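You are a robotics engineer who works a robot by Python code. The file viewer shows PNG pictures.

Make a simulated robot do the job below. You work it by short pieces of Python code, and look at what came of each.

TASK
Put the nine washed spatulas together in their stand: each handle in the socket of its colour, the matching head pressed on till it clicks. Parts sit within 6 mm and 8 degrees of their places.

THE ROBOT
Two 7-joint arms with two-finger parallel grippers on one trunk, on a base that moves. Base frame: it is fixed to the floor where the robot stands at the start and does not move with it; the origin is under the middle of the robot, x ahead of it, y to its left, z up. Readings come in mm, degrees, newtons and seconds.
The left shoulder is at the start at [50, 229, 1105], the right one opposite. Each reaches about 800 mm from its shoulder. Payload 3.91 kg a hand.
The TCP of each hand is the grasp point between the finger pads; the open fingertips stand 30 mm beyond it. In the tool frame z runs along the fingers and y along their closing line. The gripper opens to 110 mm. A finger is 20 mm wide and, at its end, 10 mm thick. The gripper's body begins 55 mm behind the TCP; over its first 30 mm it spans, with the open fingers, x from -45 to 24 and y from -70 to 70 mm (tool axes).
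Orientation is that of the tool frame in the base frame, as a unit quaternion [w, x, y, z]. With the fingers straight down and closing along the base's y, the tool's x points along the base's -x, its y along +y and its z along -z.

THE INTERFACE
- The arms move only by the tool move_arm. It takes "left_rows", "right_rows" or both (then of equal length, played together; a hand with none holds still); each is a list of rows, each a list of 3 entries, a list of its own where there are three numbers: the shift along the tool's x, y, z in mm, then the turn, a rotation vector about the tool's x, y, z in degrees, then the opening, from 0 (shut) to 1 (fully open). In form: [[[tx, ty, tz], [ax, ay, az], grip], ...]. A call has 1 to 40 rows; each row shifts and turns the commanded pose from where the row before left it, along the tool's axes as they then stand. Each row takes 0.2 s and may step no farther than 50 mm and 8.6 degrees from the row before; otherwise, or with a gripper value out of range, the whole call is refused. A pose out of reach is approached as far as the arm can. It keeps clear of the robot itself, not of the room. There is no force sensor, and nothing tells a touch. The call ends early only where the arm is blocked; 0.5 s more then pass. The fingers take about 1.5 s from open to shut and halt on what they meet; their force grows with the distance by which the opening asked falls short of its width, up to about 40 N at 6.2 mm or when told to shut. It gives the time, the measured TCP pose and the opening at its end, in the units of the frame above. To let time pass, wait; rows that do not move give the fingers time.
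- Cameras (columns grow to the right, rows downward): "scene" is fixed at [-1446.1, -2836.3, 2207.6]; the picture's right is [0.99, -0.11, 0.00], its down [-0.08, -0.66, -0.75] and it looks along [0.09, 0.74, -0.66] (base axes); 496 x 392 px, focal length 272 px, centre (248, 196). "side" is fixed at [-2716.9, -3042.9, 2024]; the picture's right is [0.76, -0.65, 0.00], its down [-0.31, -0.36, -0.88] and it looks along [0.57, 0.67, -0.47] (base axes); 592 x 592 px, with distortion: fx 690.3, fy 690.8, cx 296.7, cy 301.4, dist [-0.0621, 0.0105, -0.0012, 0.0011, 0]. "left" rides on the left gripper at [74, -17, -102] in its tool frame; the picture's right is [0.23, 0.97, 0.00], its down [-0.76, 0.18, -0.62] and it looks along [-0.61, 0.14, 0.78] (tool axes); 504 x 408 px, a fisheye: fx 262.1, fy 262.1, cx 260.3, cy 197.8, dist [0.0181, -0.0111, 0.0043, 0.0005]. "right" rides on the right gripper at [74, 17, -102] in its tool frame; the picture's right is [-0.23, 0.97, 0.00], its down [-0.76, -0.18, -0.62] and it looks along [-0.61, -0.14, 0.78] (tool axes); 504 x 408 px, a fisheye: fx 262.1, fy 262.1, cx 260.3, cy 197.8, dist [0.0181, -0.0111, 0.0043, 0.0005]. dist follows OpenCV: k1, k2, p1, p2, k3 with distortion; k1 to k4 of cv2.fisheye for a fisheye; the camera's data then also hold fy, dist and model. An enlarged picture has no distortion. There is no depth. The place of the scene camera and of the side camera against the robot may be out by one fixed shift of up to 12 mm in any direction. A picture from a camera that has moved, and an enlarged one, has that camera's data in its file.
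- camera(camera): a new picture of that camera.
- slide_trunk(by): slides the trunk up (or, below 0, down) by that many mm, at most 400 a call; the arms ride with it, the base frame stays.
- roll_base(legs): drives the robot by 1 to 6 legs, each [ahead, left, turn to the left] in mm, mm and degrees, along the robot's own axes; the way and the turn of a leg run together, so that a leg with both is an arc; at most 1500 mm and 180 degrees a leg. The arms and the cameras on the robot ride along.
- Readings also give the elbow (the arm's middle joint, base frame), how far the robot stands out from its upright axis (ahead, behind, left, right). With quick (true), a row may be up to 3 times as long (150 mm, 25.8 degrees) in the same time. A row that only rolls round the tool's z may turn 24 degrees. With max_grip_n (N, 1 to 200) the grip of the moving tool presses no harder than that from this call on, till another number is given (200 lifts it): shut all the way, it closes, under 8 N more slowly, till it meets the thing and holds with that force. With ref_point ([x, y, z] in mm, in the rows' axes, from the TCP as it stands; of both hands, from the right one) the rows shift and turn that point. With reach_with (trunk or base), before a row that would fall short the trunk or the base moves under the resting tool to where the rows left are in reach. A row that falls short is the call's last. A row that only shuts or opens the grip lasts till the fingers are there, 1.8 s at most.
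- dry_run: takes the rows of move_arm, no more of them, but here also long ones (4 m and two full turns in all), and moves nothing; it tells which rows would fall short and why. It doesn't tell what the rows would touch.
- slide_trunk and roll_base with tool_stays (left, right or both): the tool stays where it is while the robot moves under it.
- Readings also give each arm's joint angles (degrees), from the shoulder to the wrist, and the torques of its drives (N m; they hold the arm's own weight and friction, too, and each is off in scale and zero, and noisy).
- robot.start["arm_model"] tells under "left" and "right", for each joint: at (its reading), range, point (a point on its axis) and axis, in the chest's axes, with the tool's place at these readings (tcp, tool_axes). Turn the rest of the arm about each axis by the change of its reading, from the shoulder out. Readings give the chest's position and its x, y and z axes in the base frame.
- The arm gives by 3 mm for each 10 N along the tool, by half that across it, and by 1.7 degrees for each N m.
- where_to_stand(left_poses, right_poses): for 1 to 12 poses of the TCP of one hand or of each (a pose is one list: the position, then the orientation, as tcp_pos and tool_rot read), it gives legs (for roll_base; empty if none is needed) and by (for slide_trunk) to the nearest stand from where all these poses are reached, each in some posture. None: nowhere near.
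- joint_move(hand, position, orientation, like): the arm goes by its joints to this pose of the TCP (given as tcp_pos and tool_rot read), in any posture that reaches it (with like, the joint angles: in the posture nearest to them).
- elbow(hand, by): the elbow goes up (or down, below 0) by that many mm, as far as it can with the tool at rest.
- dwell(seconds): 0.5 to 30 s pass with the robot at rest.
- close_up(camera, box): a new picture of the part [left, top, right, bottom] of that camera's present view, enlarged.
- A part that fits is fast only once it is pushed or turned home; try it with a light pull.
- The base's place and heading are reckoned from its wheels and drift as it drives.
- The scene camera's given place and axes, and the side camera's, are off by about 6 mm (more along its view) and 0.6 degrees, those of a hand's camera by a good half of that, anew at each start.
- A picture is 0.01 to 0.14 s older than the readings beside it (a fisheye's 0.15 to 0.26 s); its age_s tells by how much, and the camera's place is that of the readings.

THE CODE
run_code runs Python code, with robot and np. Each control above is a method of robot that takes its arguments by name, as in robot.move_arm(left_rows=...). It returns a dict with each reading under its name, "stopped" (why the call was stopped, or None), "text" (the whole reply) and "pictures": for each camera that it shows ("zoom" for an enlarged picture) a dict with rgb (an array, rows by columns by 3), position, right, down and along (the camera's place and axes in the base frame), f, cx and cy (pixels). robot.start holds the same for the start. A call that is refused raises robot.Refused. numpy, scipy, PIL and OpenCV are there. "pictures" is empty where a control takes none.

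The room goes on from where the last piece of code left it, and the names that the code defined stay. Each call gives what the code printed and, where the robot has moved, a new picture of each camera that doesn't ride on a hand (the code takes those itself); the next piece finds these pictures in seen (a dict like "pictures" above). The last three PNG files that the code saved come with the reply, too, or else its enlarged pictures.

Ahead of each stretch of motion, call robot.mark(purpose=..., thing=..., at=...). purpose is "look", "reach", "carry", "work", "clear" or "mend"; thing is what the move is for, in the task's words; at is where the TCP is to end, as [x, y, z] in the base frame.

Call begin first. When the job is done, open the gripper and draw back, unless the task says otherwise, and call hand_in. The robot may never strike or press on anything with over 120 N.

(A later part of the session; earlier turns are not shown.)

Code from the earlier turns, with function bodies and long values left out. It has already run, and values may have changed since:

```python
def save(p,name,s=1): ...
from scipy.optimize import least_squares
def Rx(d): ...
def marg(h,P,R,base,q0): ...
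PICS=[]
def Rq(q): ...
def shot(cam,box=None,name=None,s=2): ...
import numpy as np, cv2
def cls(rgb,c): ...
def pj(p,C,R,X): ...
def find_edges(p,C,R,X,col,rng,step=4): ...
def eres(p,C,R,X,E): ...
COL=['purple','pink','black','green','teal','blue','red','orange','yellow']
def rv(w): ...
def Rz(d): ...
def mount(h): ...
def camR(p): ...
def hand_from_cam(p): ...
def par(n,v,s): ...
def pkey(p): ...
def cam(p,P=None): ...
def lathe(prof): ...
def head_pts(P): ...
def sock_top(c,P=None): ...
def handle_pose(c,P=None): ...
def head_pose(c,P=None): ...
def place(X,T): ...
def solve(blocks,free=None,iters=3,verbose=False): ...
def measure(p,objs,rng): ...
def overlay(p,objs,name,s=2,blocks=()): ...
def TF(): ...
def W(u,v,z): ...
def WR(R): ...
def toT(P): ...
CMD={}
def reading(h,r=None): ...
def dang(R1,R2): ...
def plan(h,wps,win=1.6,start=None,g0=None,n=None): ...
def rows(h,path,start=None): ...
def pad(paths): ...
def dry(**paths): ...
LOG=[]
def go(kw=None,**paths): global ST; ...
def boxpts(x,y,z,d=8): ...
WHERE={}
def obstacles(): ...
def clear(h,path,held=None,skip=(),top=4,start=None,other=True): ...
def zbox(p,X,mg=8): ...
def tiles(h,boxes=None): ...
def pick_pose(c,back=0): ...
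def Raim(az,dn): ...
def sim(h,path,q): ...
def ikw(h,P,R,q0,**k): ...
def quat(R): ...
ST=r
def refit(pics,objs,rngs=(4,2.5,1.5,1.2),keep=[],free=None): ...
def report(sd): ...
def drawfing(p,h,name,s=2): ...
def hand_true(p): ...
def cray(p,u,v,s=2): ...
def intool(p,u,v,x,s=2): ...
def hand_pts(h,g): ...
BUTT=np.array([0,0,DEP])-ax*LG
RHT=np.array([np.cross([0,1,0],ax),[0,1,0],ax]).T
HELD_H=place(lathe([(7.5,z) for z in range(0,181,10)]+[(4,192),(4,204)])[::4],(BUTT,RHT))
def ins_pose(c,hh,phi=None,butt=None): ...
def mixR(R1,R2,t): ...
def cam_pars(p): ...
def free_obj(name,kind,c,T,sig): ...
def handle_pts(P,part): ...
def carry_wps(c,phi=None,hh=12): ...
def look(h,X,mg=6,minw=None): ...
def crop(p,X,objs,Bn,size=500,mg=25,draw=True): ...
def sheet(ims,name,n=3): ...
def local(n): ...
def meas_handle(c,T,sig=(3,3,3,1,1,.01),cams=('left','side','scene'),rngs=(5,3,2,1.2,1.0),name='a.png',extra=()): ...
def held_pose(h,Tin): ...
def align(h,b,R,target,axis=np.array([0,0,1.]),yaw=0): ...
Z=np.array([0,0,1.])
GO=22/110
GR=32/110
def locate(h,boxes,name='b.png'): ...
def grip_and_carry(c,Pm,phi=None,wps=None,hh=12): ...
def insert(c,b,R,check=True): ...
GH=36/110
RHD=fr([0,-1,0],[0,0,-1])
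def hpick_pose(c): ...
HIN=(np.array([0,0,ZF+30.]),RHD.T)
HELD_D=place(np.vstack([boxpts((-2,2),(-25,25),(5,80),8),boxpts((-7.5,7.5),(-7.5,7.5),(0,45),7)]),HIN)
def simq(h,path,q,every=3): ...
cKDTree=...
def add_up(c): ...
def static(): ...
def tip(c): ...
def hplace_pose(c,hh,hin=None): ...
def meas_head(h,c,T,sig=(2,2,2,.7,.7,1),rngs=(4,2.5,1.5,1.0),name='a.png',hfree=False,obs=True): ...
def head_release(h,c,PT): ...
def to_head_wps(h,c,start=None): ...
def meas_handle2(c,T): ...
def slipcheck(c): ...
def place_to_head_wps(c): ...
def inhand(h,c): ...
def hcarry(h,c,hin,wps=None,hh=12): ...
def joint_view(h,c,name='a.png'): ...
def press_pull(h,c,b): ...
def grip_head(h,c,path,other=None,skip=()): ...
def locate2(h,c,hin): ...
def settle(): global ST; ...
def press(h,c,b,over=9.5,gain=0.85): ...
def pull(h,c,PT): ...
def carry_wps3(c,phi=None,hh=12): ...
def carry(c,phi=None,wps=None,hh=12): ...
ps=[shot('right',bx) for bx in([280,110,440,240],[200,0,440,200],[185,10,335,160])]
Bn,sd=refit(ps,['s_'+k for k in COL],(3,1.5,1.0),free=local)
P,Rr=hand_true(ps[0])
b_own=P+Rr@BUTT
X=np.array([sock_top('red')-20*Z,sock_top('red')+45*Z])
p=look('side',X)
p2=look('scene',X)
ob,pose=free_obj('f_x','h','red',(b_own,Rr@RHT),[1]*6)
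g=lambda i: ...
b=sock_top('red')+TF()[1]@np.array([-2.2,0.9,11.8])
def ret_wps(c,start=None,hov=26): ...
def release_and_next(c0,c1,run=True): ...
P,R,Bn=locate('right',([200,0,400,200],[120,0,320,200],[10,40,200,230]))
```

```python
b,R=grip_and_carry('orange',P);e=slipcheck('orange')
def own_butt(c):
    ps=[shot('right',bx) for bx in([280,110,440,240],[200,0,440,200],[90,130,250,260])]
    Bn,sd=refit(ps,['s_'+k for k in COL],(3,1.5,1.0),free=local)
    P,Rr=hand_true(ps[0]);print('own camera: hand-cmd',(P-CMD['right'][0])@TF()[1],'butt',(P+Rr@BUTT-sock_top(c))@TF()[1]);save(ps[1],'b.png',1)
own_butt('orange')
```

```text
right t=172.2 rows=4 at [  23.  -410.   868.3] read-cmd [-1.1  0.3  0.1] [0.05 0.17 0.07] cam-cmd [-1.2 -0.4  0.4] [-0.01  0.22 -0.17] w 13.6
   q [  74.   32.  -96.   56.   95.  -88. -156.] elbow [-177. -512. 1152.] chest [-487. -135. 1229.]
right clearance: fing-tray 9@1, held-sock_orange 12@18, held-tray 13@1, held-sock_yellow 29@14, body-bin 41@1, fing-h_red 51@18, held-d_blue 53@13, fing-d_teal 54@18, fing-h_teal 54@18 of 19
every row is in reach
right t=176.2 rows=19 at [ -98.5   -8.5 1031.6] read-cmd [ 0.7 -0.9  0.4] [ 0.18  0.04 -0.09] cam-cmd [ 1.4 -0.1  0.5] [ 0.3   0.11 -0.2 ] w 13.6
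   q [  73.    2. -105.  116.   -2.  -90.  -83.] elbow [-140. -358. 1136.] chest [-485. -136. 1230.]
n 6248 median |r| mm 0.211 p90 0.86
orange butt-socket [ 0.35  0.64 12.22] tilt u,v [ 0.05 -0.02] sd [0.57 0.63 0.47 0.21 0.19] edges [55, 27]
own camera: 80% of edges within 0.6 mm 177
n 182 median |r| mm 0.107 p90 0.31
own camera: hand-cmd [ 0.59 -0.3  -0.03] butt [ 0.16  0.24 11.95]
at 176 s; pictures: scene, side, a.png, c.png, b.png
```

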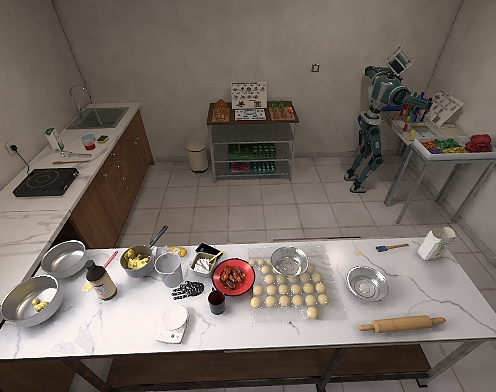

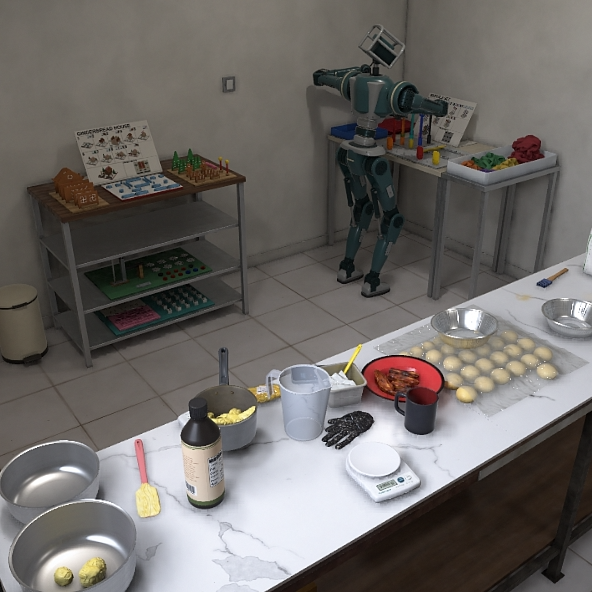

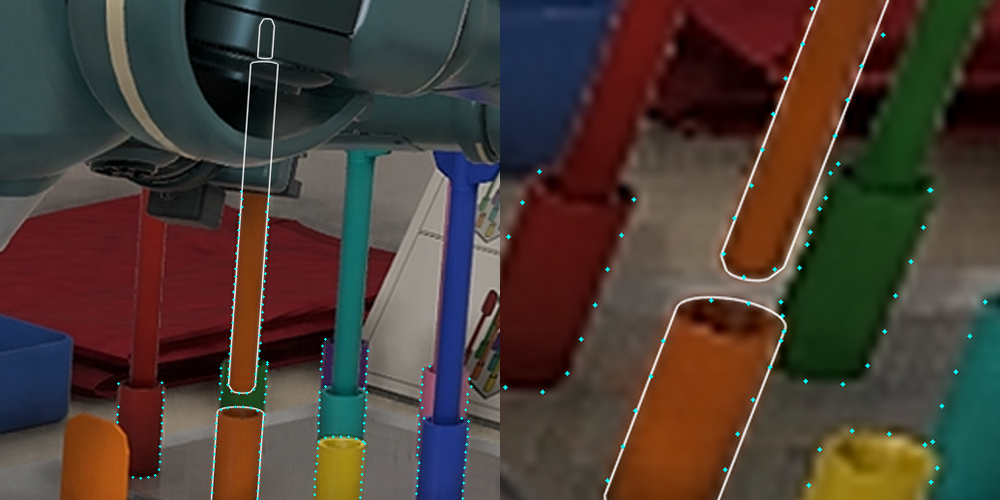

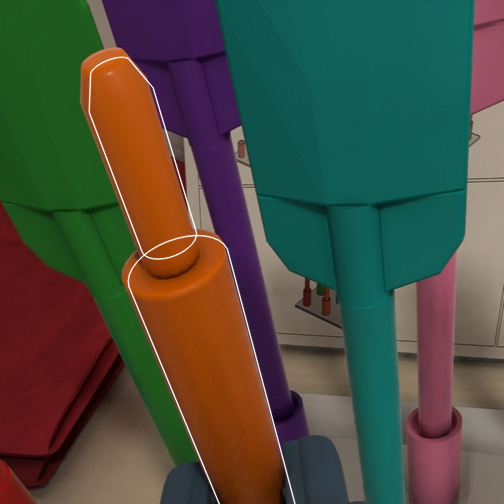

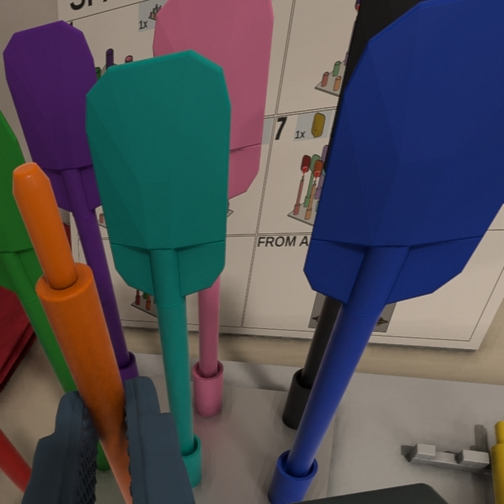

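```python
insert('orange',b,R)
def ret_wps(c,start=None,hov=26):
    P,R=start or CMD['right'];d=R[:,2]*[1,1,0];d/=np.linalg.norm(d);Pk,Rk=pick_pose(c);a=toT(Pk);b=toT(P-45*d)
    mid=W(-85,-205,975)
    return [(P-45*d+6*Z,R,GR,32),(W(b[0]+8,b[1]-70,980),mixR(R,Rk,0.15),GR),(mid,mixR(R,Rk,0.5),GO),(Pk+(hov+22)*Z,Rk,GO),(Pk+hov*Z,Rk,GO,18)]
r=release_and_next('orange','yellow');add_up('orange')
P,R,Bn=locate('right',([200,0,400,200],[120,0,320,200],[10,40,200,230]))
Pk,Rk=pick_pose('yellow')
def carry_wps3(c,phi=None,hh=12):
    Pk,Rk=pick_pose(c);Pi,Ri=ins_pose(c,hh,phi)
    return [(Pk+[0,0,35],Rk,0,24),(W(-70,-200,1025),mixR(Rk,Ri,0.62),0),(Pi+[0,0,22]+TF()[1]@[-10,-32,0],Ri,0),(Pi,Ri,0,18)]
car=plan('right',carry_wps3('yellow'),start=(Pk,Rk),g0=0);clear('right',car,HELD_H,top=12,start=(Pk,Rk),skip=['h_yellow']);q=simq('right',car+[ins_pose('yellow',-53)+(0,)],ST['right_joint angles'],3)
```

```text
right t=178.0 rows=7 at [-98.8  -9.  966.4] read-cmd [-0.5 -0.7  2.8] [ 0.22 -0.17 -0.25] cam-cmd [ 0.6 -0.8  2.8] [ 0.34 -0.2  -0.19] w 13.6
   q [  68.    2. -112.  110.  -10.  -86.  -78.] elbow [-153. -354. 1106.] chest [-487. -136. 1230.]
right clearance: fing-h_yellow 8@16, fing-tray 31@16, body-d_orange 36@2, body-d_blue 38@12, body-d_black 42@13, fing-h_red 46@1, body-h_blue 54@12, fing-h_teal 56@1 of 17
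right clearance: fing-h_yellow 8@14, fing-h_orange 21@1, fing-tray 31@14, body-d_blue 38@10, body-d_orange 41@1 of 15
every row is in reach
right t=178.8 rows=1 at [-98.8  -9.  966.4] read-cmd [-0.9 -1.6 -0.8] [-0.16  0.28 -0.03] cam-cmd [-0.5 -0.4 -0.7] [-0.13  0.34 -0.16] w 31.5
   q [  68.    2. -112.  110.   -9.  -86.  -79.] elbow [-153. -360. 1103.] chest [-487. -134. 1230.]
right t=182.4 rows=17 at [  22.5 -218.4  892.7] read-cmd [-0.   0.   1.3] [-0.08  0.19 -0.03] cam-cmd [0.5 0.9 1. ] [-0.16  0.24 -0.26] w 21.5
   q [  74.   10.  -92.   51.   94.  -92. -139.] elbow [-139. -399. 1143.] chest [-487. -134. 1230.]
n 755 median |r| mm 0.159 p90 0.34
hand-cmd [-0.65 -1.05 -0.62] [-0.18  0.43 -0.15] sd [0.06 0.15 0.08 0.04 0.02 0.03]
right clearance: fing-tray 7@1, held-tray 11@1, held-sock_yellow 12@17, body-d_blue 35@6, body-d_black 41@4, fing-h_orange 51@17, body-h_blue 52@6, fing-d_blue 54@17, fing-h_blue 54@17, held-d_blue 58@12, body-h_black 58@4, body-sock_black 59@1 of 17
3 [  76.   16.  -91.   66.   91.  -89. -133.] 0 0 26
6 [  81.   31.  -93.  102.   75.  -77. -115.] 0 0 38
9 [ 83.  38. -94. 126.  50. -74. -99.] 0 0 18
12 [ 78.  32. -99. 137.  17. -82. -88.] 0 0 7
15 [  70.   22. -103.  133.   -7.  -88.  -89.] 0 0 11
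18 [  58.   20. -105.  122.  -20.  -81.  -89.] 0 0 22
at 182 s; pictures: scene, side, b.png
```

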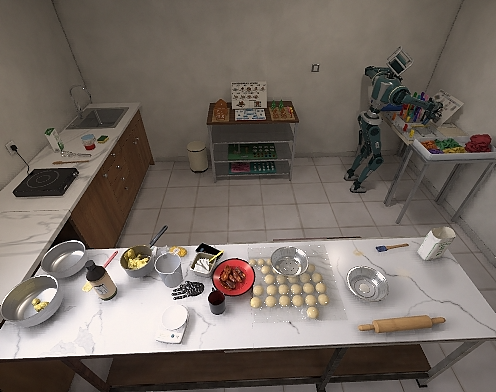

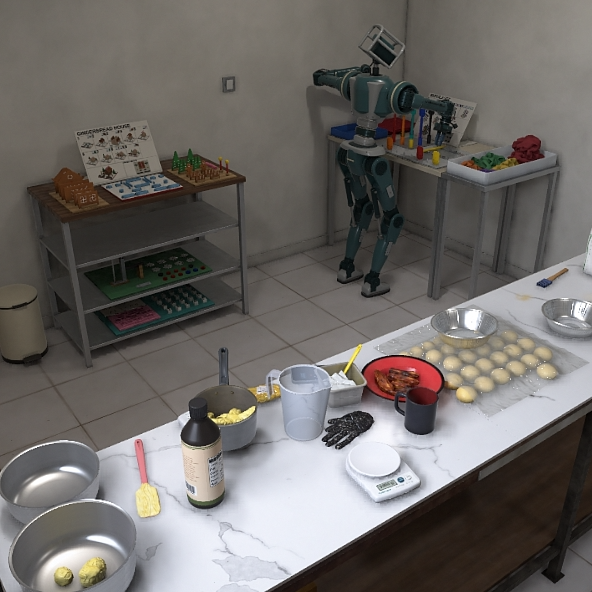

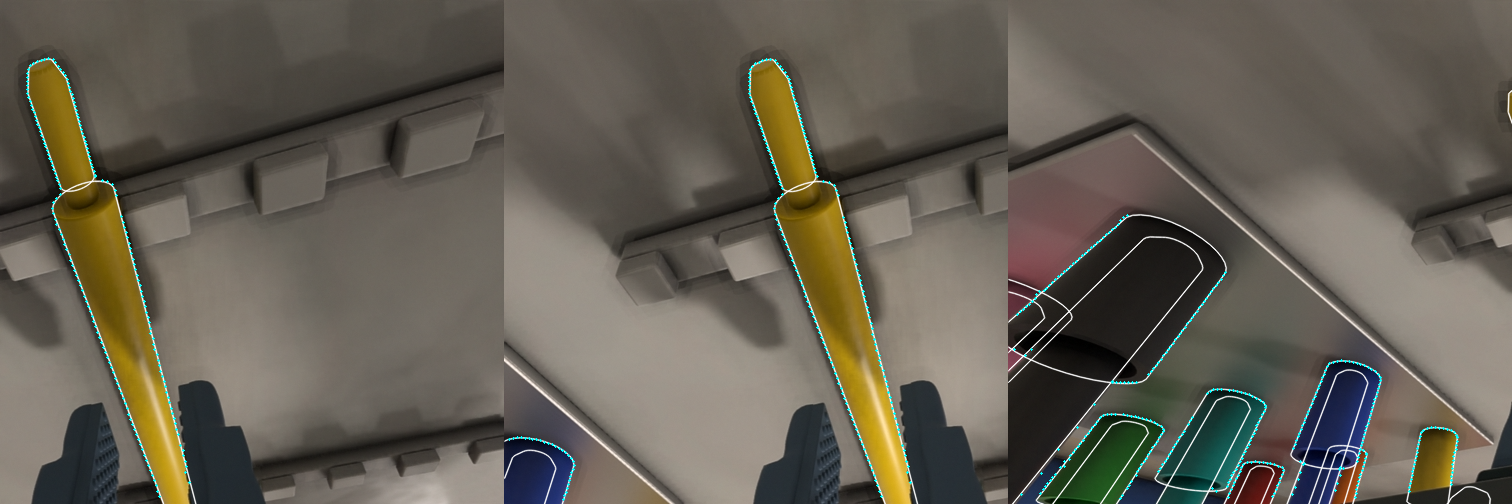

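```python
b,R=grip_and_carry('yellow',P);e=slipcheck('yellow');own_butt('yellow')
```

```text
right t=183.9 rows=4 at [  23.  -217.6  867.2] read-cmd [ 0.1 -0.9 -1. ] [-0.01  0.06 -0.27] cam-cmd [-0.1 -0.   0.4] [-0.1   0.08 -0.32] w 13.6
   q [  72.    8.  -92.   47.   92.  -90. -141.] elbow [-145. -387. 1132.] chest [-487. -134. 1230.]
right clearance: fing-tray 8@1, held-tray 12@1, held-sock_yellow 12@17, body-d_blue 35@6, body-d_black 40@4, fing-h_orange 51@17, body-h_blue 52@6, fing-d_blue 54@17, fing-h_blue 54@17 of 18
every row is in reach
right t=187.8 rows=18 at [ -98.5  -88.8 1031.6] read-cmd [-0.2  0.1 -0.4] [-0.14  0.33  0.3 ] cam-cmd [-0.5  1.1  0.1] [-0.06  0.34  0.2 ] w 13.6
   q [  75.   17. -108.  129.   -6.  -88.  -83.] elbow [-146. -439. 1147.] chest [-487. -135. 1229.]
n 6232 median |r| mm 0.218 p90 0.85
yellow butt-socket [-1.07  1.76 11.07] tilt u,v [-0.09  0.03] sd [0.56 0.62 0.48 0.21 0.22] edges [56, 22]
own camera: 80% of edges within 0.9 mm 180
n 300 median |r| mm 0.112 p90 0.31
own camera: hand-cmd [ 0.05  0.86 -1.04] butt [-0.68  0.68 10.84]
at 188 s; pictures: scene, side, a.png, c.png, b.png
```

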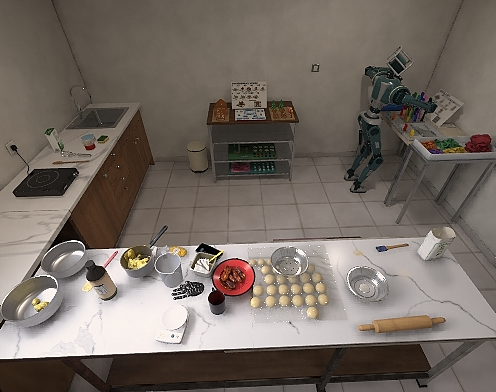

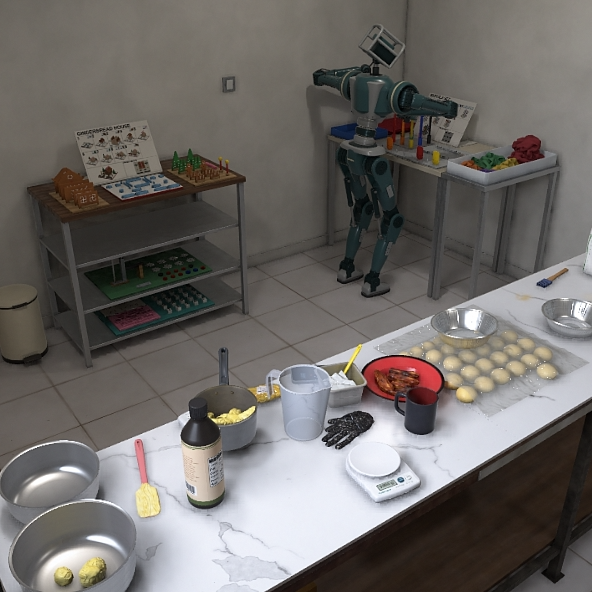

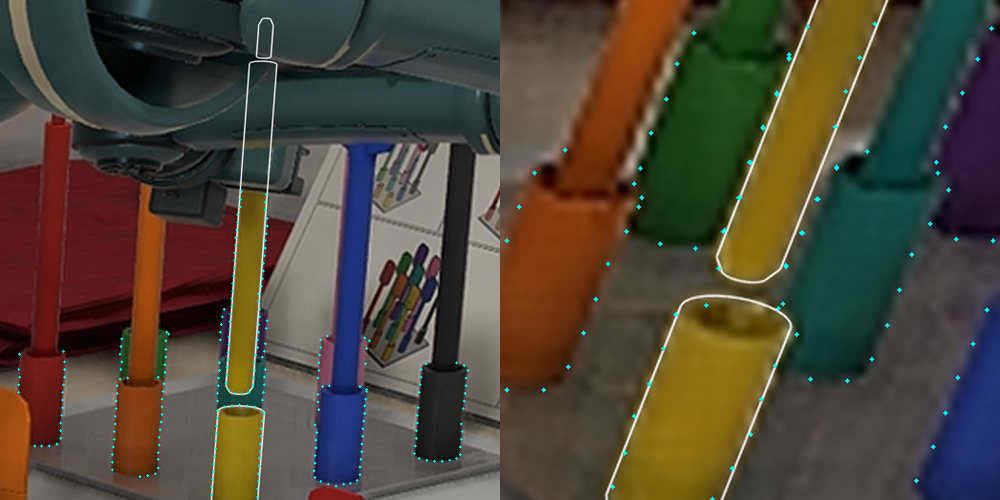

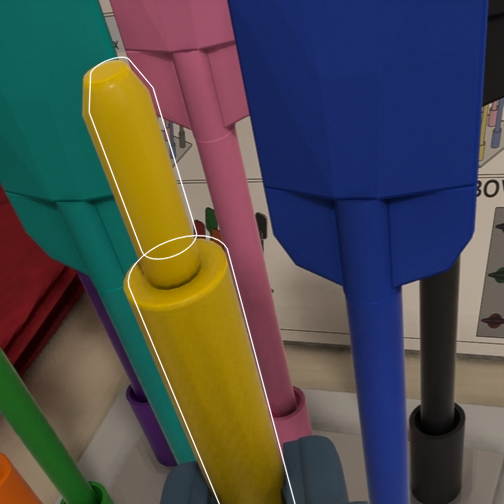

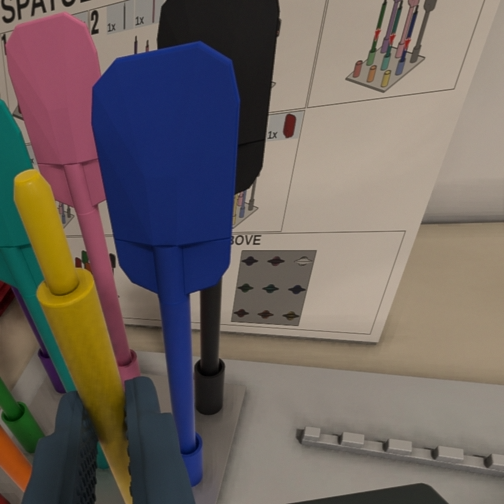

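```python
insert('yellow',b,R);WHERE['h_yellow']='stand';add_up('yellow')
P,R=CMD['right'];d=R[:,2]*[1,1,0];d/=np.linalg.norm(d);Pd,Rd=hpick_pose('yellow')
wp=[(P-42*d+4*Z,R,GR,32),(W(-125,-170,965),mixR(R,Rd,0.2),GH),(W(-115,-290,960),mixR(R,Rd,0.62),GH),(Pd+86*Z+TF()[1]@[40,25,0],Rd,GH),(Pd+76*Z,Rd,GH,28),(Pd+25*Z,Rd,28/110,30),(Pd,Rd,24/110,18)]
path=plan('right',wp,g0=GR)
m=clear('right',path[2:],start=path[1][:2],top=8);q=simq('right',path,ST['right_joint angles'],2)
t=dry(right=path)['text']
```

```text
right t=189.6 rows=7 at [-97.4 -90.2 967.6] read-cmd [-0.1 -0.6  3. ] [ 0.22 -0.2   0.23] cam-cmd [-1.1  1.3  2.5] [ 0.36 -0.12  0.31] w 13.6
   q [  68.   18. -114.  122.  -16.  -84.  -78.] elbow [-160. -441. 1113.] chest [-487. -135. 1232.]
right clearance: fing-d_yellow 4@22, fing-tray 12@22, body-d_yellow 16@22, fing-h_yellow 18@1, body-d_red 34@6, body-d_orange 43@1, fing-d_red 52@14, body-bin 64@22 of 22
2 [  60.   21. -110.  127.  -21.  -87.  -85.] 0 0 17
4 [  50.   26. -101.  131.  -19.  -92.  -85.] 0 0 13
6 [ 43.  30. -90. 134. -14. -96. -82.] 0 0 10
8 [  38.   32.  -79.  136.   -5. -101.  -78.] 0 0 8
10 [  35.   34.  -68.  136.    6. -106.  -71.] 0 0 8
12 [  35.   38.  -60.  135.   20. -108.  -62.] 0 0 7
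14 [  37.   46.  -56.  136.   36. -108.  -49.] 0 0 7
16 [  39.   56.  -55.  136.   53. -102.  -38.] 0 0 8
18 [ 40.  67. -55. 134.  67. -94. -32.] 0 0 10
20 [ 36.  78. -57. 138.  68. -84. -32.] 0 0 6
22 [ 31.  77. -62. 134.  60. -77. -32.] 0 0 10
24 [ 29.  75. -64. 132.  56. -75. -32.] 0 0 12
every row is in reach
at 190 s; pictures: scene, side
```

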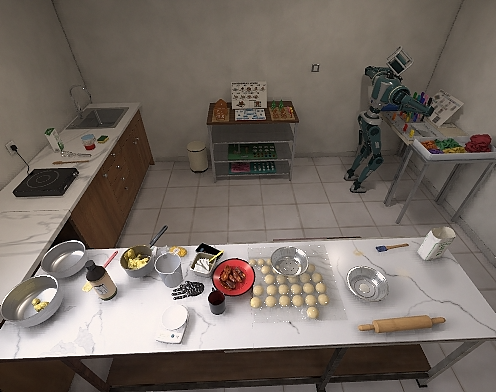

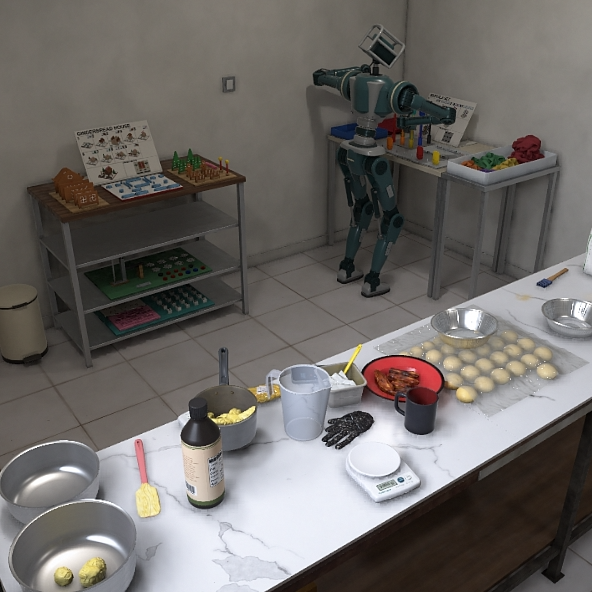

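```python
wp[3]=(Pd+98*Z+TF()[1]@[40,25,0],Rd,GH);wp[4]=(Pd+86*Z,Rd,GH,28)
path=plan('right',wp,g0=GR);clear('right',path[2:-3],start=path[1][:2],top=3)
robot.mark(purpose='clear',thing='yellow handle',at=path[2][0].round().tolist());go(right=[(P,R,GR)])
hin=grip_head('right','yellow',path,skip=['h_yellow'])
def hcarry(h,c,hin,wps=None,hh=12):
    P0,R0=CMD[h];Ph,Rh=hplace_pose(c,hh,hin);a=toT(P0);b=toT(Ph);dv=(b-a)*[1,1,0];n=dv/np.linalg.norm(dv)
    wp=wps or [(P0+42*Z,R0,0,22),(P0+88*Z+TF()[1]@[22,0,0],R0,0),(W(*(a+dv*0.45)[:2],b[2]-10),Rh,0),(Ph+14*Z-TF()[1]@n*45,Rh,0),(Ph,Rh,0,22)]
    path=plan(h,wp);path.append(path[-1]);m=clear(h,path[1:],HELD_D,top=6,start=path[0][:2])
    d=robot.dry_run(**{h+'_rows':rows(h,path)})['text'];print(d)
    assert m>6 and 'short' not in d
    robot.mark(purpose='carry',thing=c+' head',at=(Ph-(hh+24)*Z).round().tolist())
    return go(**{h:path})
r=hcarry('right','yellow',hin)
b=locate2('right','yellow',hin)
```

```text
right clearance: fing-d_yellow 6@19, fing-h_yellow 18@1, body-d_red 34@6 of 19
right t=190.2 rows=1 at [-97.4 -90.2 967.6] read-cmd [-0.3 -1.1  0. ] [-0.14  0.06 -0.13] cam-cmd [-0.1 -1.3  0.3] [-0.02  0.01 -0.17] w 31.5
   q [  68.   17. -114.  122.  -16.  -84.  -78.] elbow [-162. -440. 1113.] chest [-487. -135. 1231.]
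right clearance: fing-d_yellow 4@24, fing-tray 12@24, body-d_yellow 16@24, body-d_red 34@8, body-d_orange 36@1 of 24
right clearance: fing-tray 12@24 of 24
every row is in reach
right t=196.2 rows=25 at [-215.5 -425.   872.2] read-cmd [ 1.7 -0.6  1.6] [-0.23  0.25 -0.01] cam-cmd [-1.1  0.4  1.3] [-0.02  0.2  -0.08] w 14.2
   q [ 27.  75. -61. 133.  57. -76. -33.] elbow [-386. -658. 1145.] chest [-486. -136. 1226.]
Traceback (most recent call last):
  File "code76", line 5, in <module>
    hin=grip_head('right','yellow',path,skip=['h_yellow'])
  File "code63", line 10, in grip_head
    return inhand(h,c)
  File "code56", line 5, in inhand
    Bn,sd=refit(ps,static(),(4,2,1.2,1.0),free=local)
          ~~~~~^^^^^^^^^^^^^^^^^^^^^^^^^^^^^^^^^^^^^^
  File "code18", line 6, in refit
    Bn=sum([measure(p,objs,rng) for p in pics],[]);sd=solve(keep+Bn,free=free,verbose=rng==rngs[-1])
                                                      ~~~~~^^^^^^^^^^^^^^^^^^^^^^^^^^^^^^^^^^^^^^^^^
ValueError: need at least one array to concatenate
at 196 s; pictures: scene, side, 638_zoom.png, 639_zoom.png, 640_zoom.png
```

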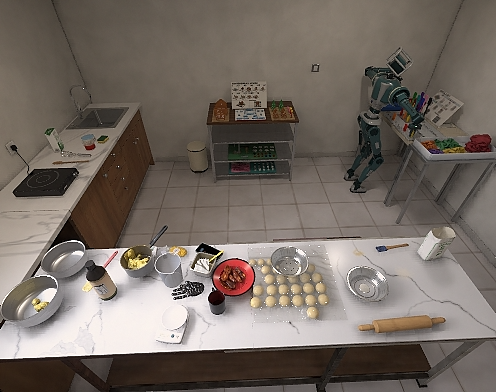

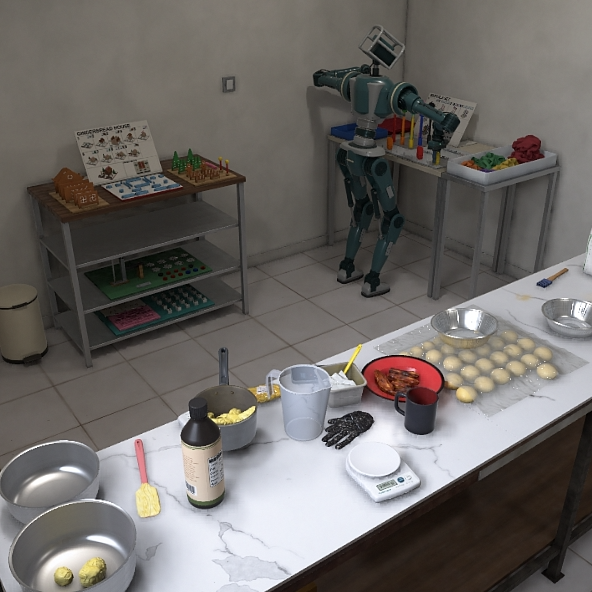

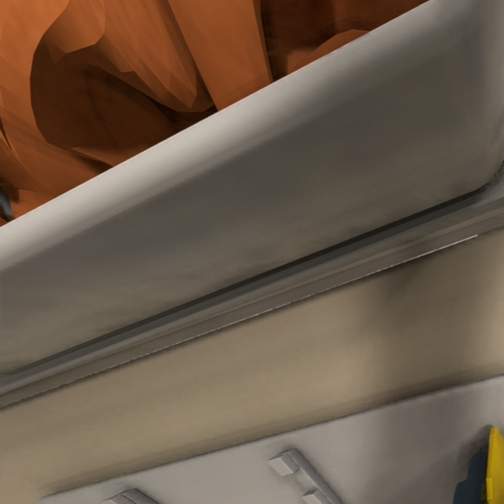

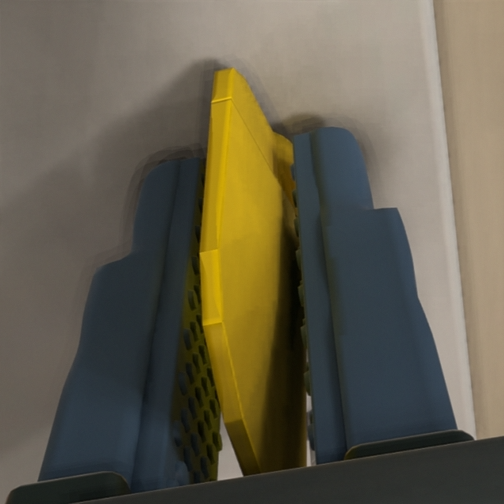

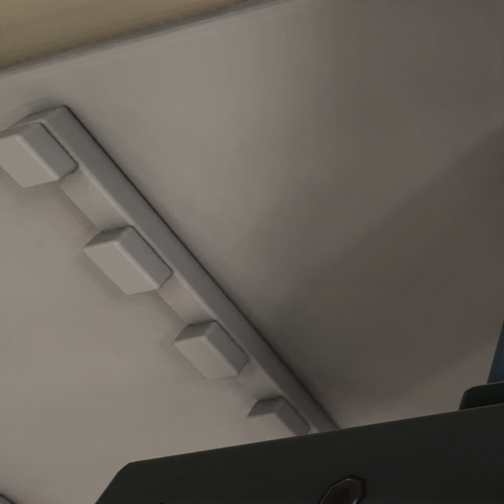

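```python
def corner_fit(p,uvs,pts,z0):
    P,R=hand_true(p);C,Rc=cam(p)
    f=lambda x:np.r_[(pj(p,C,Rc,P+(np.array(pts)@HIN[1].T+x)@R.T)[0]-uvs).ravel(),(x[2]-z0)*3]
    return least_squares(f,[0,0,z0]).x
pb=[p for p in PICS if p['cam']=='right' and abs(p['st']['time']-125.8)<.05 and 'model' not in p][3];py=PICS[-2]
pts=[[0,-25,14.6],[0,-25,64.5]]
print(corner_fit(pb,np.array([[228,74],[212,263]]),pts,40.5),corner_fit(py,np.array([[225,70],[210,252]]),pts,41.8))
hin=np.array([-0.2,-0.1,41.8]);P,R=hand_true(py);ob,pose=free_obj('f_in_y','d','yellow',(P+R@hin,R@HIN[1]),[1]*6);overlay(py,ob,'b.png',1)
def hcarry(h,c,hin,wps=None,hh=12):
    P0,R0=CMD[h];Ph,Rh=hplace_pose(c,hh,hin);a=toT(P0);b=toT(Ph);dv=(b-a)*[1,1,0];n=dv/np.linalg.norm(dv)
    wp=wps or [(P0+42*Z,R0,0,22),(P0+88*Z+TF()[1]@[22,0,0],R0,0),(W(*(a+dv*0.45)[:2],b[2]-10),Rh,0),(Ph+14*Z-TF()[1]@n*45,Rh,0),(Ph,Rh,0,22)]
    path=plan(h,wp);path.append(path[-1]);m=clear(h,path[1:],HELD_D,top=6,start=path[0][:2])
    d=robot.dry_run(**{h+'_rows':rows(h,path)})['text'];print(d)
    assert m>6 and 'short' not in d
    robot.mark(purpose='carry',thing=c+' head',at=(Ph-(hh+24)*Z).round().tolist())
    return go(**{h:path})
r=hcarry('right','yellow',hin)
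b=locate2('right','yellow',hin)
```

```text
[-1.71 -0.08 39.34] [-1.38 -0.37 40.95]
right clearance: held-h_yellow 10@15, held-tray 13@1, fing-h_yellow 22@15, fing-tray 25@1, fing-d_blue 50@15, held-h_orange 50@15 of 16
every row is in reach
right t=199.8 rows=17 at [ -80.3  -80.4 1095.4] read-cmd [-1.2 -1.6 -0.1] [ 0.01  0.16 -0.17] cam-cmd [-0.7 -0.2 -1.4] [ 0.1   0.22 -0.22] w 14.2
   q [  91.    6.  -80.   90.   92. -100.   -5.] elbow [-126. -374. 1232.] chest [-487. -135. 1226.]
n 1065 median |r| mm 0.177 p90 0.76
hand-cmd [-2.74 -1.48 -1.75] [ 0.06  0.22 -0.13] sd [0.23 0.25 0.09] tip [ -0.32  -0.63 154.48] head-tip [-2.57 -0.81 10.09]
at 200 s; pictures: scene, side, b.png, a.png
```

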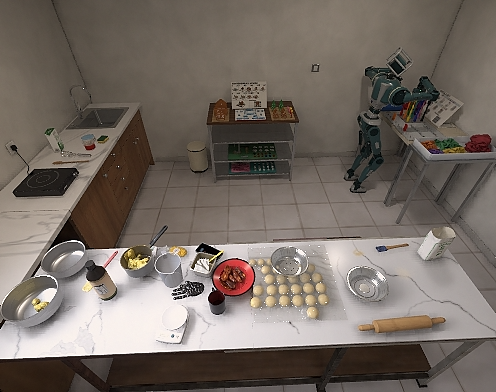

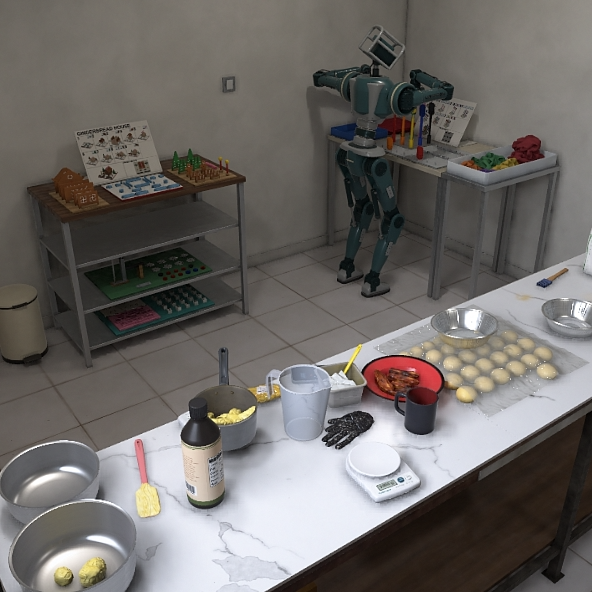

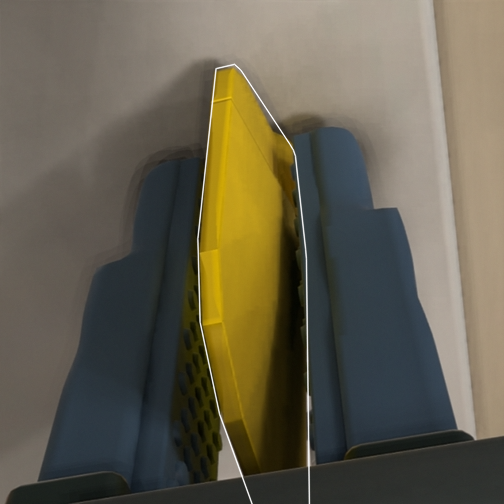

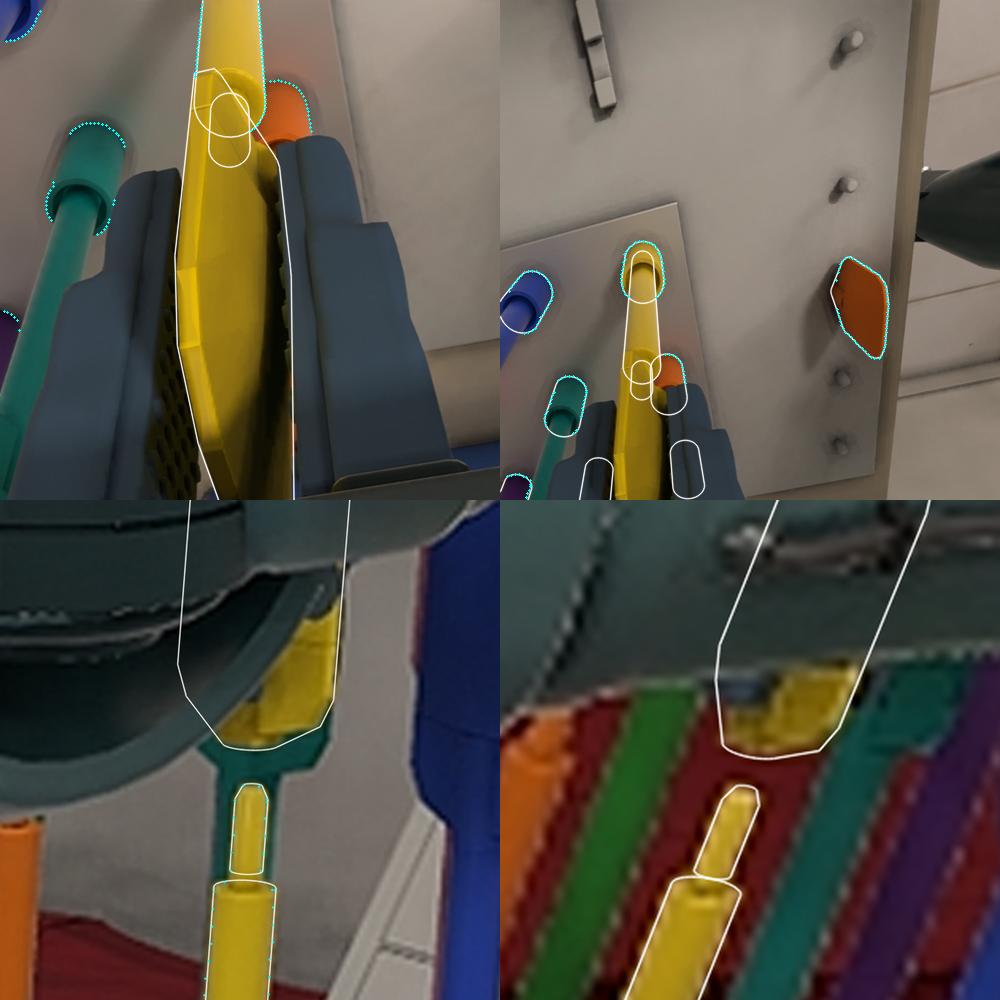

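```python
settle();print((reading('right')[0]-CMD['right'][0])@TF()[1]);b=locate2('right','yellow',hin)
```

```text
[-1.32 -1.4   0.09]
n 1066 median |r| mm 0.175 p90 0.73
hand-cmd [-1.93 -0.15 -1.84] [ 0.23  0.13 -0.13] sd [0.23 0.25 0.09] tip [ -0.4   -0.72 154.47] head-tip [-1.62  0.73 10.01]
at 200 s; pictures: scene, side, a.png
```

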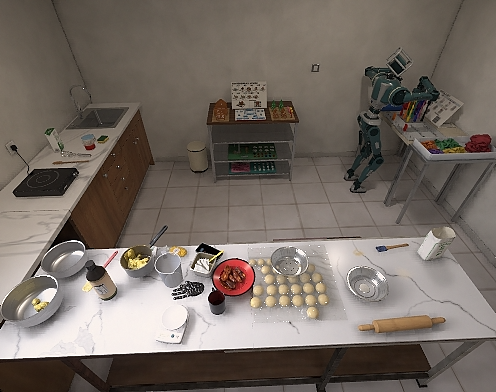

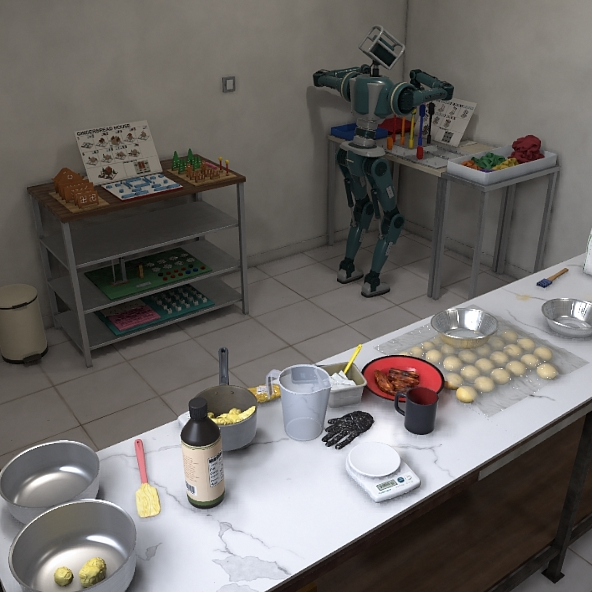

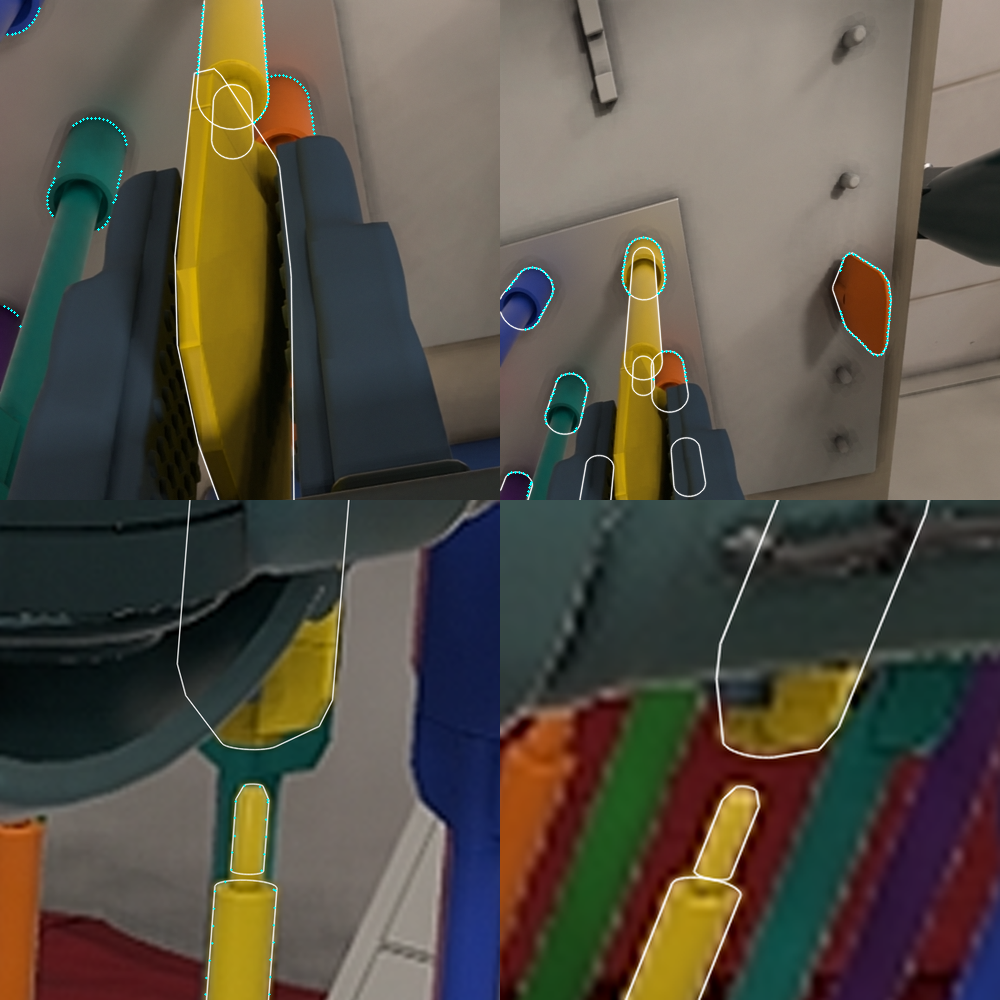

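```python
PT=press_pull('right','yellow',b+0.6*Z)
```

```text
right t=202.0 rows=8 at [ -78.9  -81.  1050.2] read-cmd [-2.  -0.4  8.9] [ 0.23 -0.25 -0.01] cam-cmd [-1.6  1.   9.4] [ 0.33 -0.15 -0.06] w 14.2
   q [ 88.   6. -83.  91.  88. -96.  -5.] elbow [-128. -379. 1212.] chest [-488. -135. 1225.]
give 9.1 hand z 1059.3 [7.68, -0.73, 0.07, -0.02, -0.06, 0.16, 0.03]
right t=202.8 rows=3 at [ -78.9  -81.  1065.2] read-cmd [-0.1 -0.8  1.3] [0.09 0.24 0.07] cam-cmd [-0.2 -0.7  0.7] [ 0.07  0.15 -0.24] w 14.2
   q [ 88.   6. -83.  91.  89. -96.  -5.] elbow [-125. -377. 1222.] chest [-486. -134. 1228.]
[17.13, 0.16, 4.9, 0.36, -0.02, -0.11, -0.02]
at 203 s; pictures: scene, side, a.png
```

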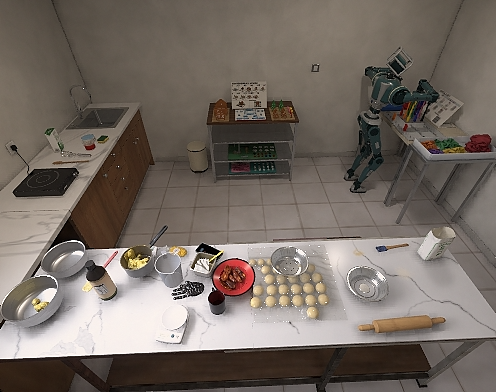

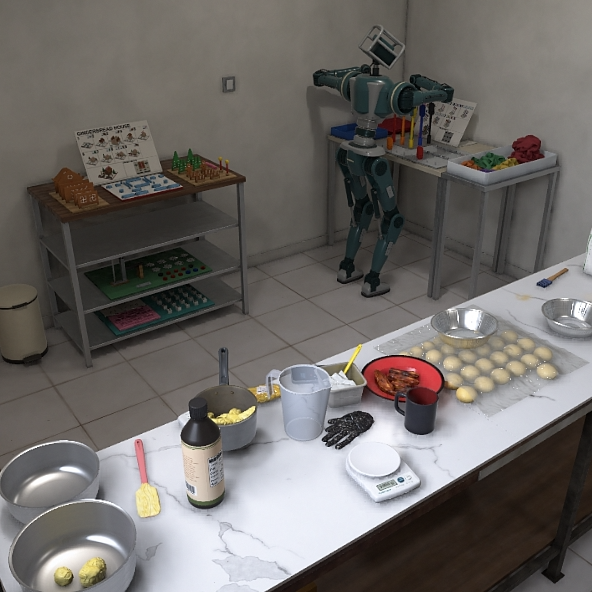

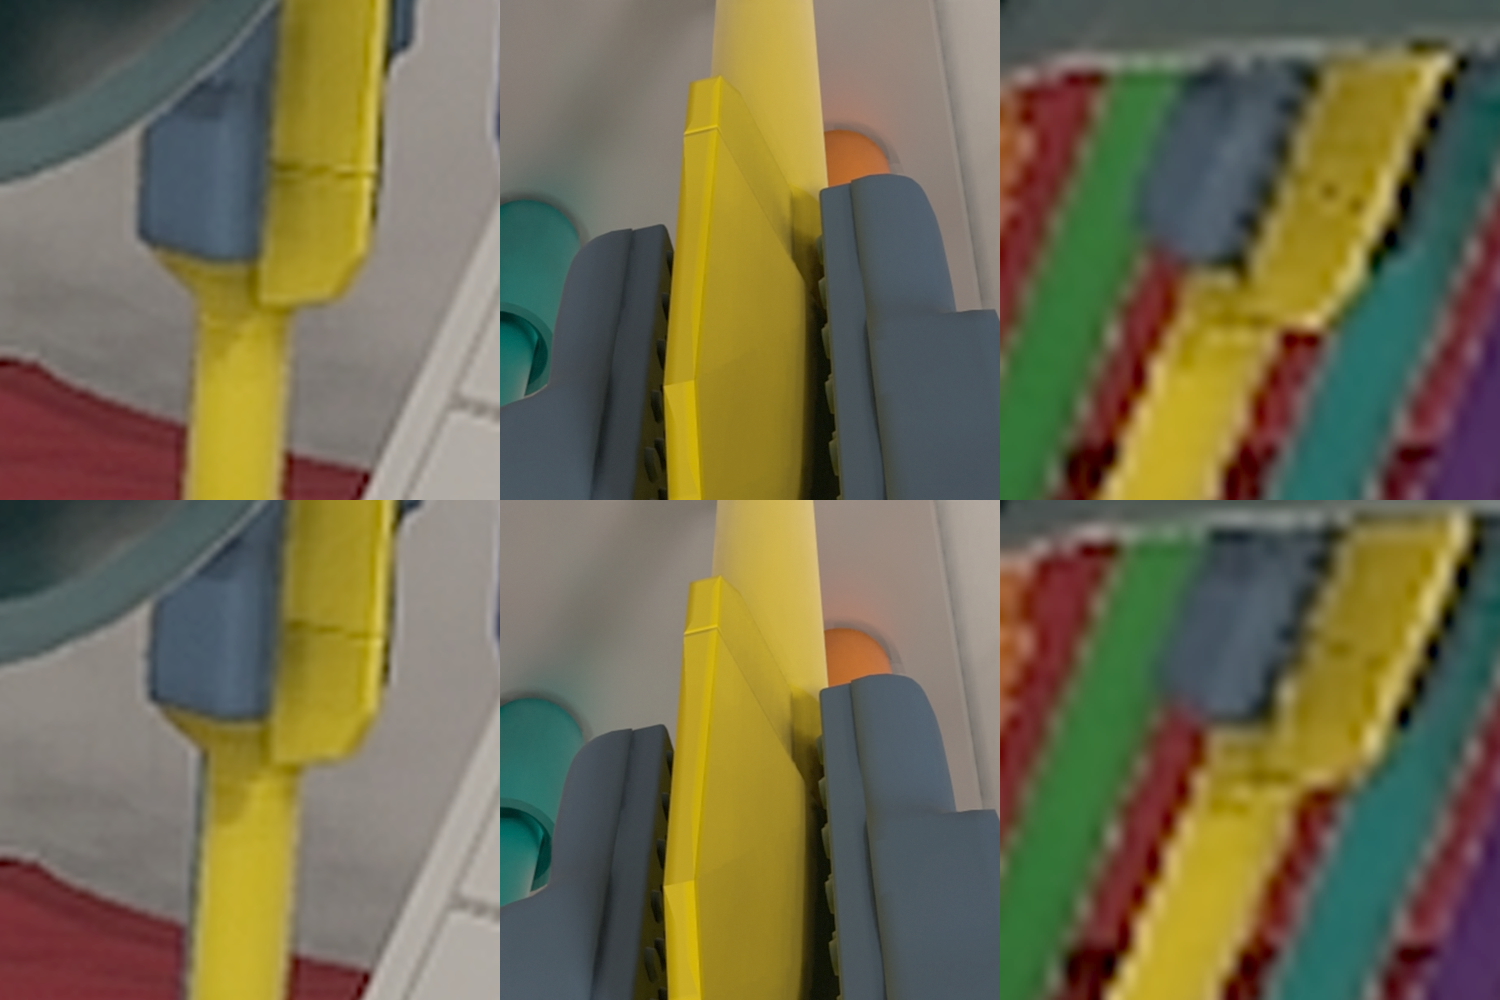

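```python
go(right=head_release('right','yellow',PT))
P,R=CMD['right'];a=toT(P);REST_R=(W(10,-385,1165),WR(Rx(40)@RHD));print(REST_R[1][:,2]@TF()[1])
pr_=plan('right',[(P+98*Z,R,GH,34),(W(-62,-150,a[2]+98),mixR(R,REST_R[1],0.1),0.45),(REST_R[0],REST_R[1],1.0)])
m=clear('right',pr_,top=4);q=simq('right',pr_,ST['right_joint angles'],4);assert m>4.5
Pd,Rd=hpick_pose('orange')
pl_=plan('left',[(Pd+100*Z+TF()[1]@[4,50,12],Rd,GH),(Pd+86*Z,Rd,GH),(Pd+25*Z,Rd,28/110,30),(Pd,Rd,24/110,18)],n=len(pr_))
q=simq('left',pl_,ST['left_joint angles'],4)
dd=[round(cKDTree(place(np.vstack(list(hand_pts('left',x[2]).values())),x[:2])).query(place(np.vstack(list(hand_pts('right',y[2]).values())),y[:2]))[0].min()) for x,y in zip(*pad(dict(l=pl_,r=pr_)).values())];print(dd);assert min(dd)>60
sv=CMD['right'];CMD['right']=REST_R;m=clear('left',pl_,top=6);CMD['right']=sv
def grip_head2(h,c,path,other):
    Pd,Rd=path[-1][:2];paths={h:path+[(Pd,Rd,0)]};paths.update(other)
    d=robot.dry_run(**{k+'_rows':rows(k,p) for k,p in pad(paths).items()})['text'];print(d);assert 'short' not in d
    robot.mark(purpose='reach',thing=c+' head',at=Pd.round().tolist())
    r=go(**paths);assert 13<r[h+'_gripper_width']<16.5
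    return inhand(h,c)
assert m>3
hin=grip_head2('left','orange',pl_,dict(right=pr_));shot('right',name='r.png');
```

```text
right t=203.5 rows=2 at [ -78.9  -81.  1059.2] read-cmd [ 1.3 -0.9 -1.7] [0.09 0.24 0.07] cam-cmd [-0.6  0.4  0.3] [ 0.2   0.11 -0.13] w 30.4
   q [ 88.   6. -84.  91.  88. -96.  -5.] elbow [-127. -378. 1216.] chest [-486. -134. 1228.]
[-0.    0.64 -0.77]
right clearance: fing-h_yellow 6@1, fing-d_yellow 6@1, body-d_blue 19@1, body-d_yellow 19@1 of 12
4 [104.   9. -86.  89. 104. -95.  -8.] 0 0 20
8 [ 99.  43. -82. 100. 110. -85. -31.] 0 0 30
12 [ 88.  58. -72.  85. 123. -87. -60.] 0 0 28
4 [ 84.  81. -84. 139. -91.  91. -33.] 0 0 5
8 [  79.   46.  -95.  139. -105.   88.    4.] 0 0 5
12 [  70.   37. -106.  129. -121.   80.    8.] 0 0 15
13 [  69.   37. -106.  128. -122.   79.    7.] 0 0 16
[202, 170, 131, 116, 126, 145, 161, 169, 190, 231, 273, 292, 295]
left clearance: fing-d_orange 4@13, fing-tray 12@13, body-d_orange 16@13, body-h_red 46@6, body-h_orange 49@7, body-d_yellow 56@10 of 13
every row is in reach
left t=207.4 rows=14 at [-215.6  -28.   872.2] read-cmd [ 0.1 -1.5 -1.1] [ 0.33  0.15 -0.17] cam-cmd [-0.2  0.1 -1.4] [ 0.18  0.1  -0.06] w 14.1
   q [  68.   37. -105.  128. -122.   80.    7.] elbow [-196.  267. 1121.] chest [-485. -135. 1225.]
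right t=207.4 rows=14 at [  10. -385. 1165.] read-cmd [ 1.  -0.6  0.2] [-0.19  0.36 -0.37] cam-cmd [3.2 0.3 1.9] [-0.18  0.45 -0.43] w 109.8
   q [ 83.  56. -64.  84. 119. -90. -57.] elbow [-251. -614. 1207.] chest [-485. -135. 1225.]
n 514 median |r| mm 0.097 p90 0.24
hand-cmd [-0.59 -0.46 -3.05] [0.28 0.1  0.11] sd [0.08 0.13 0.1  0.04 0.03 0.03] in hand [-0.27 -0.65 38.95] [0.1  0.28 0.16]
at 207 s; pictures: scene, side, b.png, r.png
```

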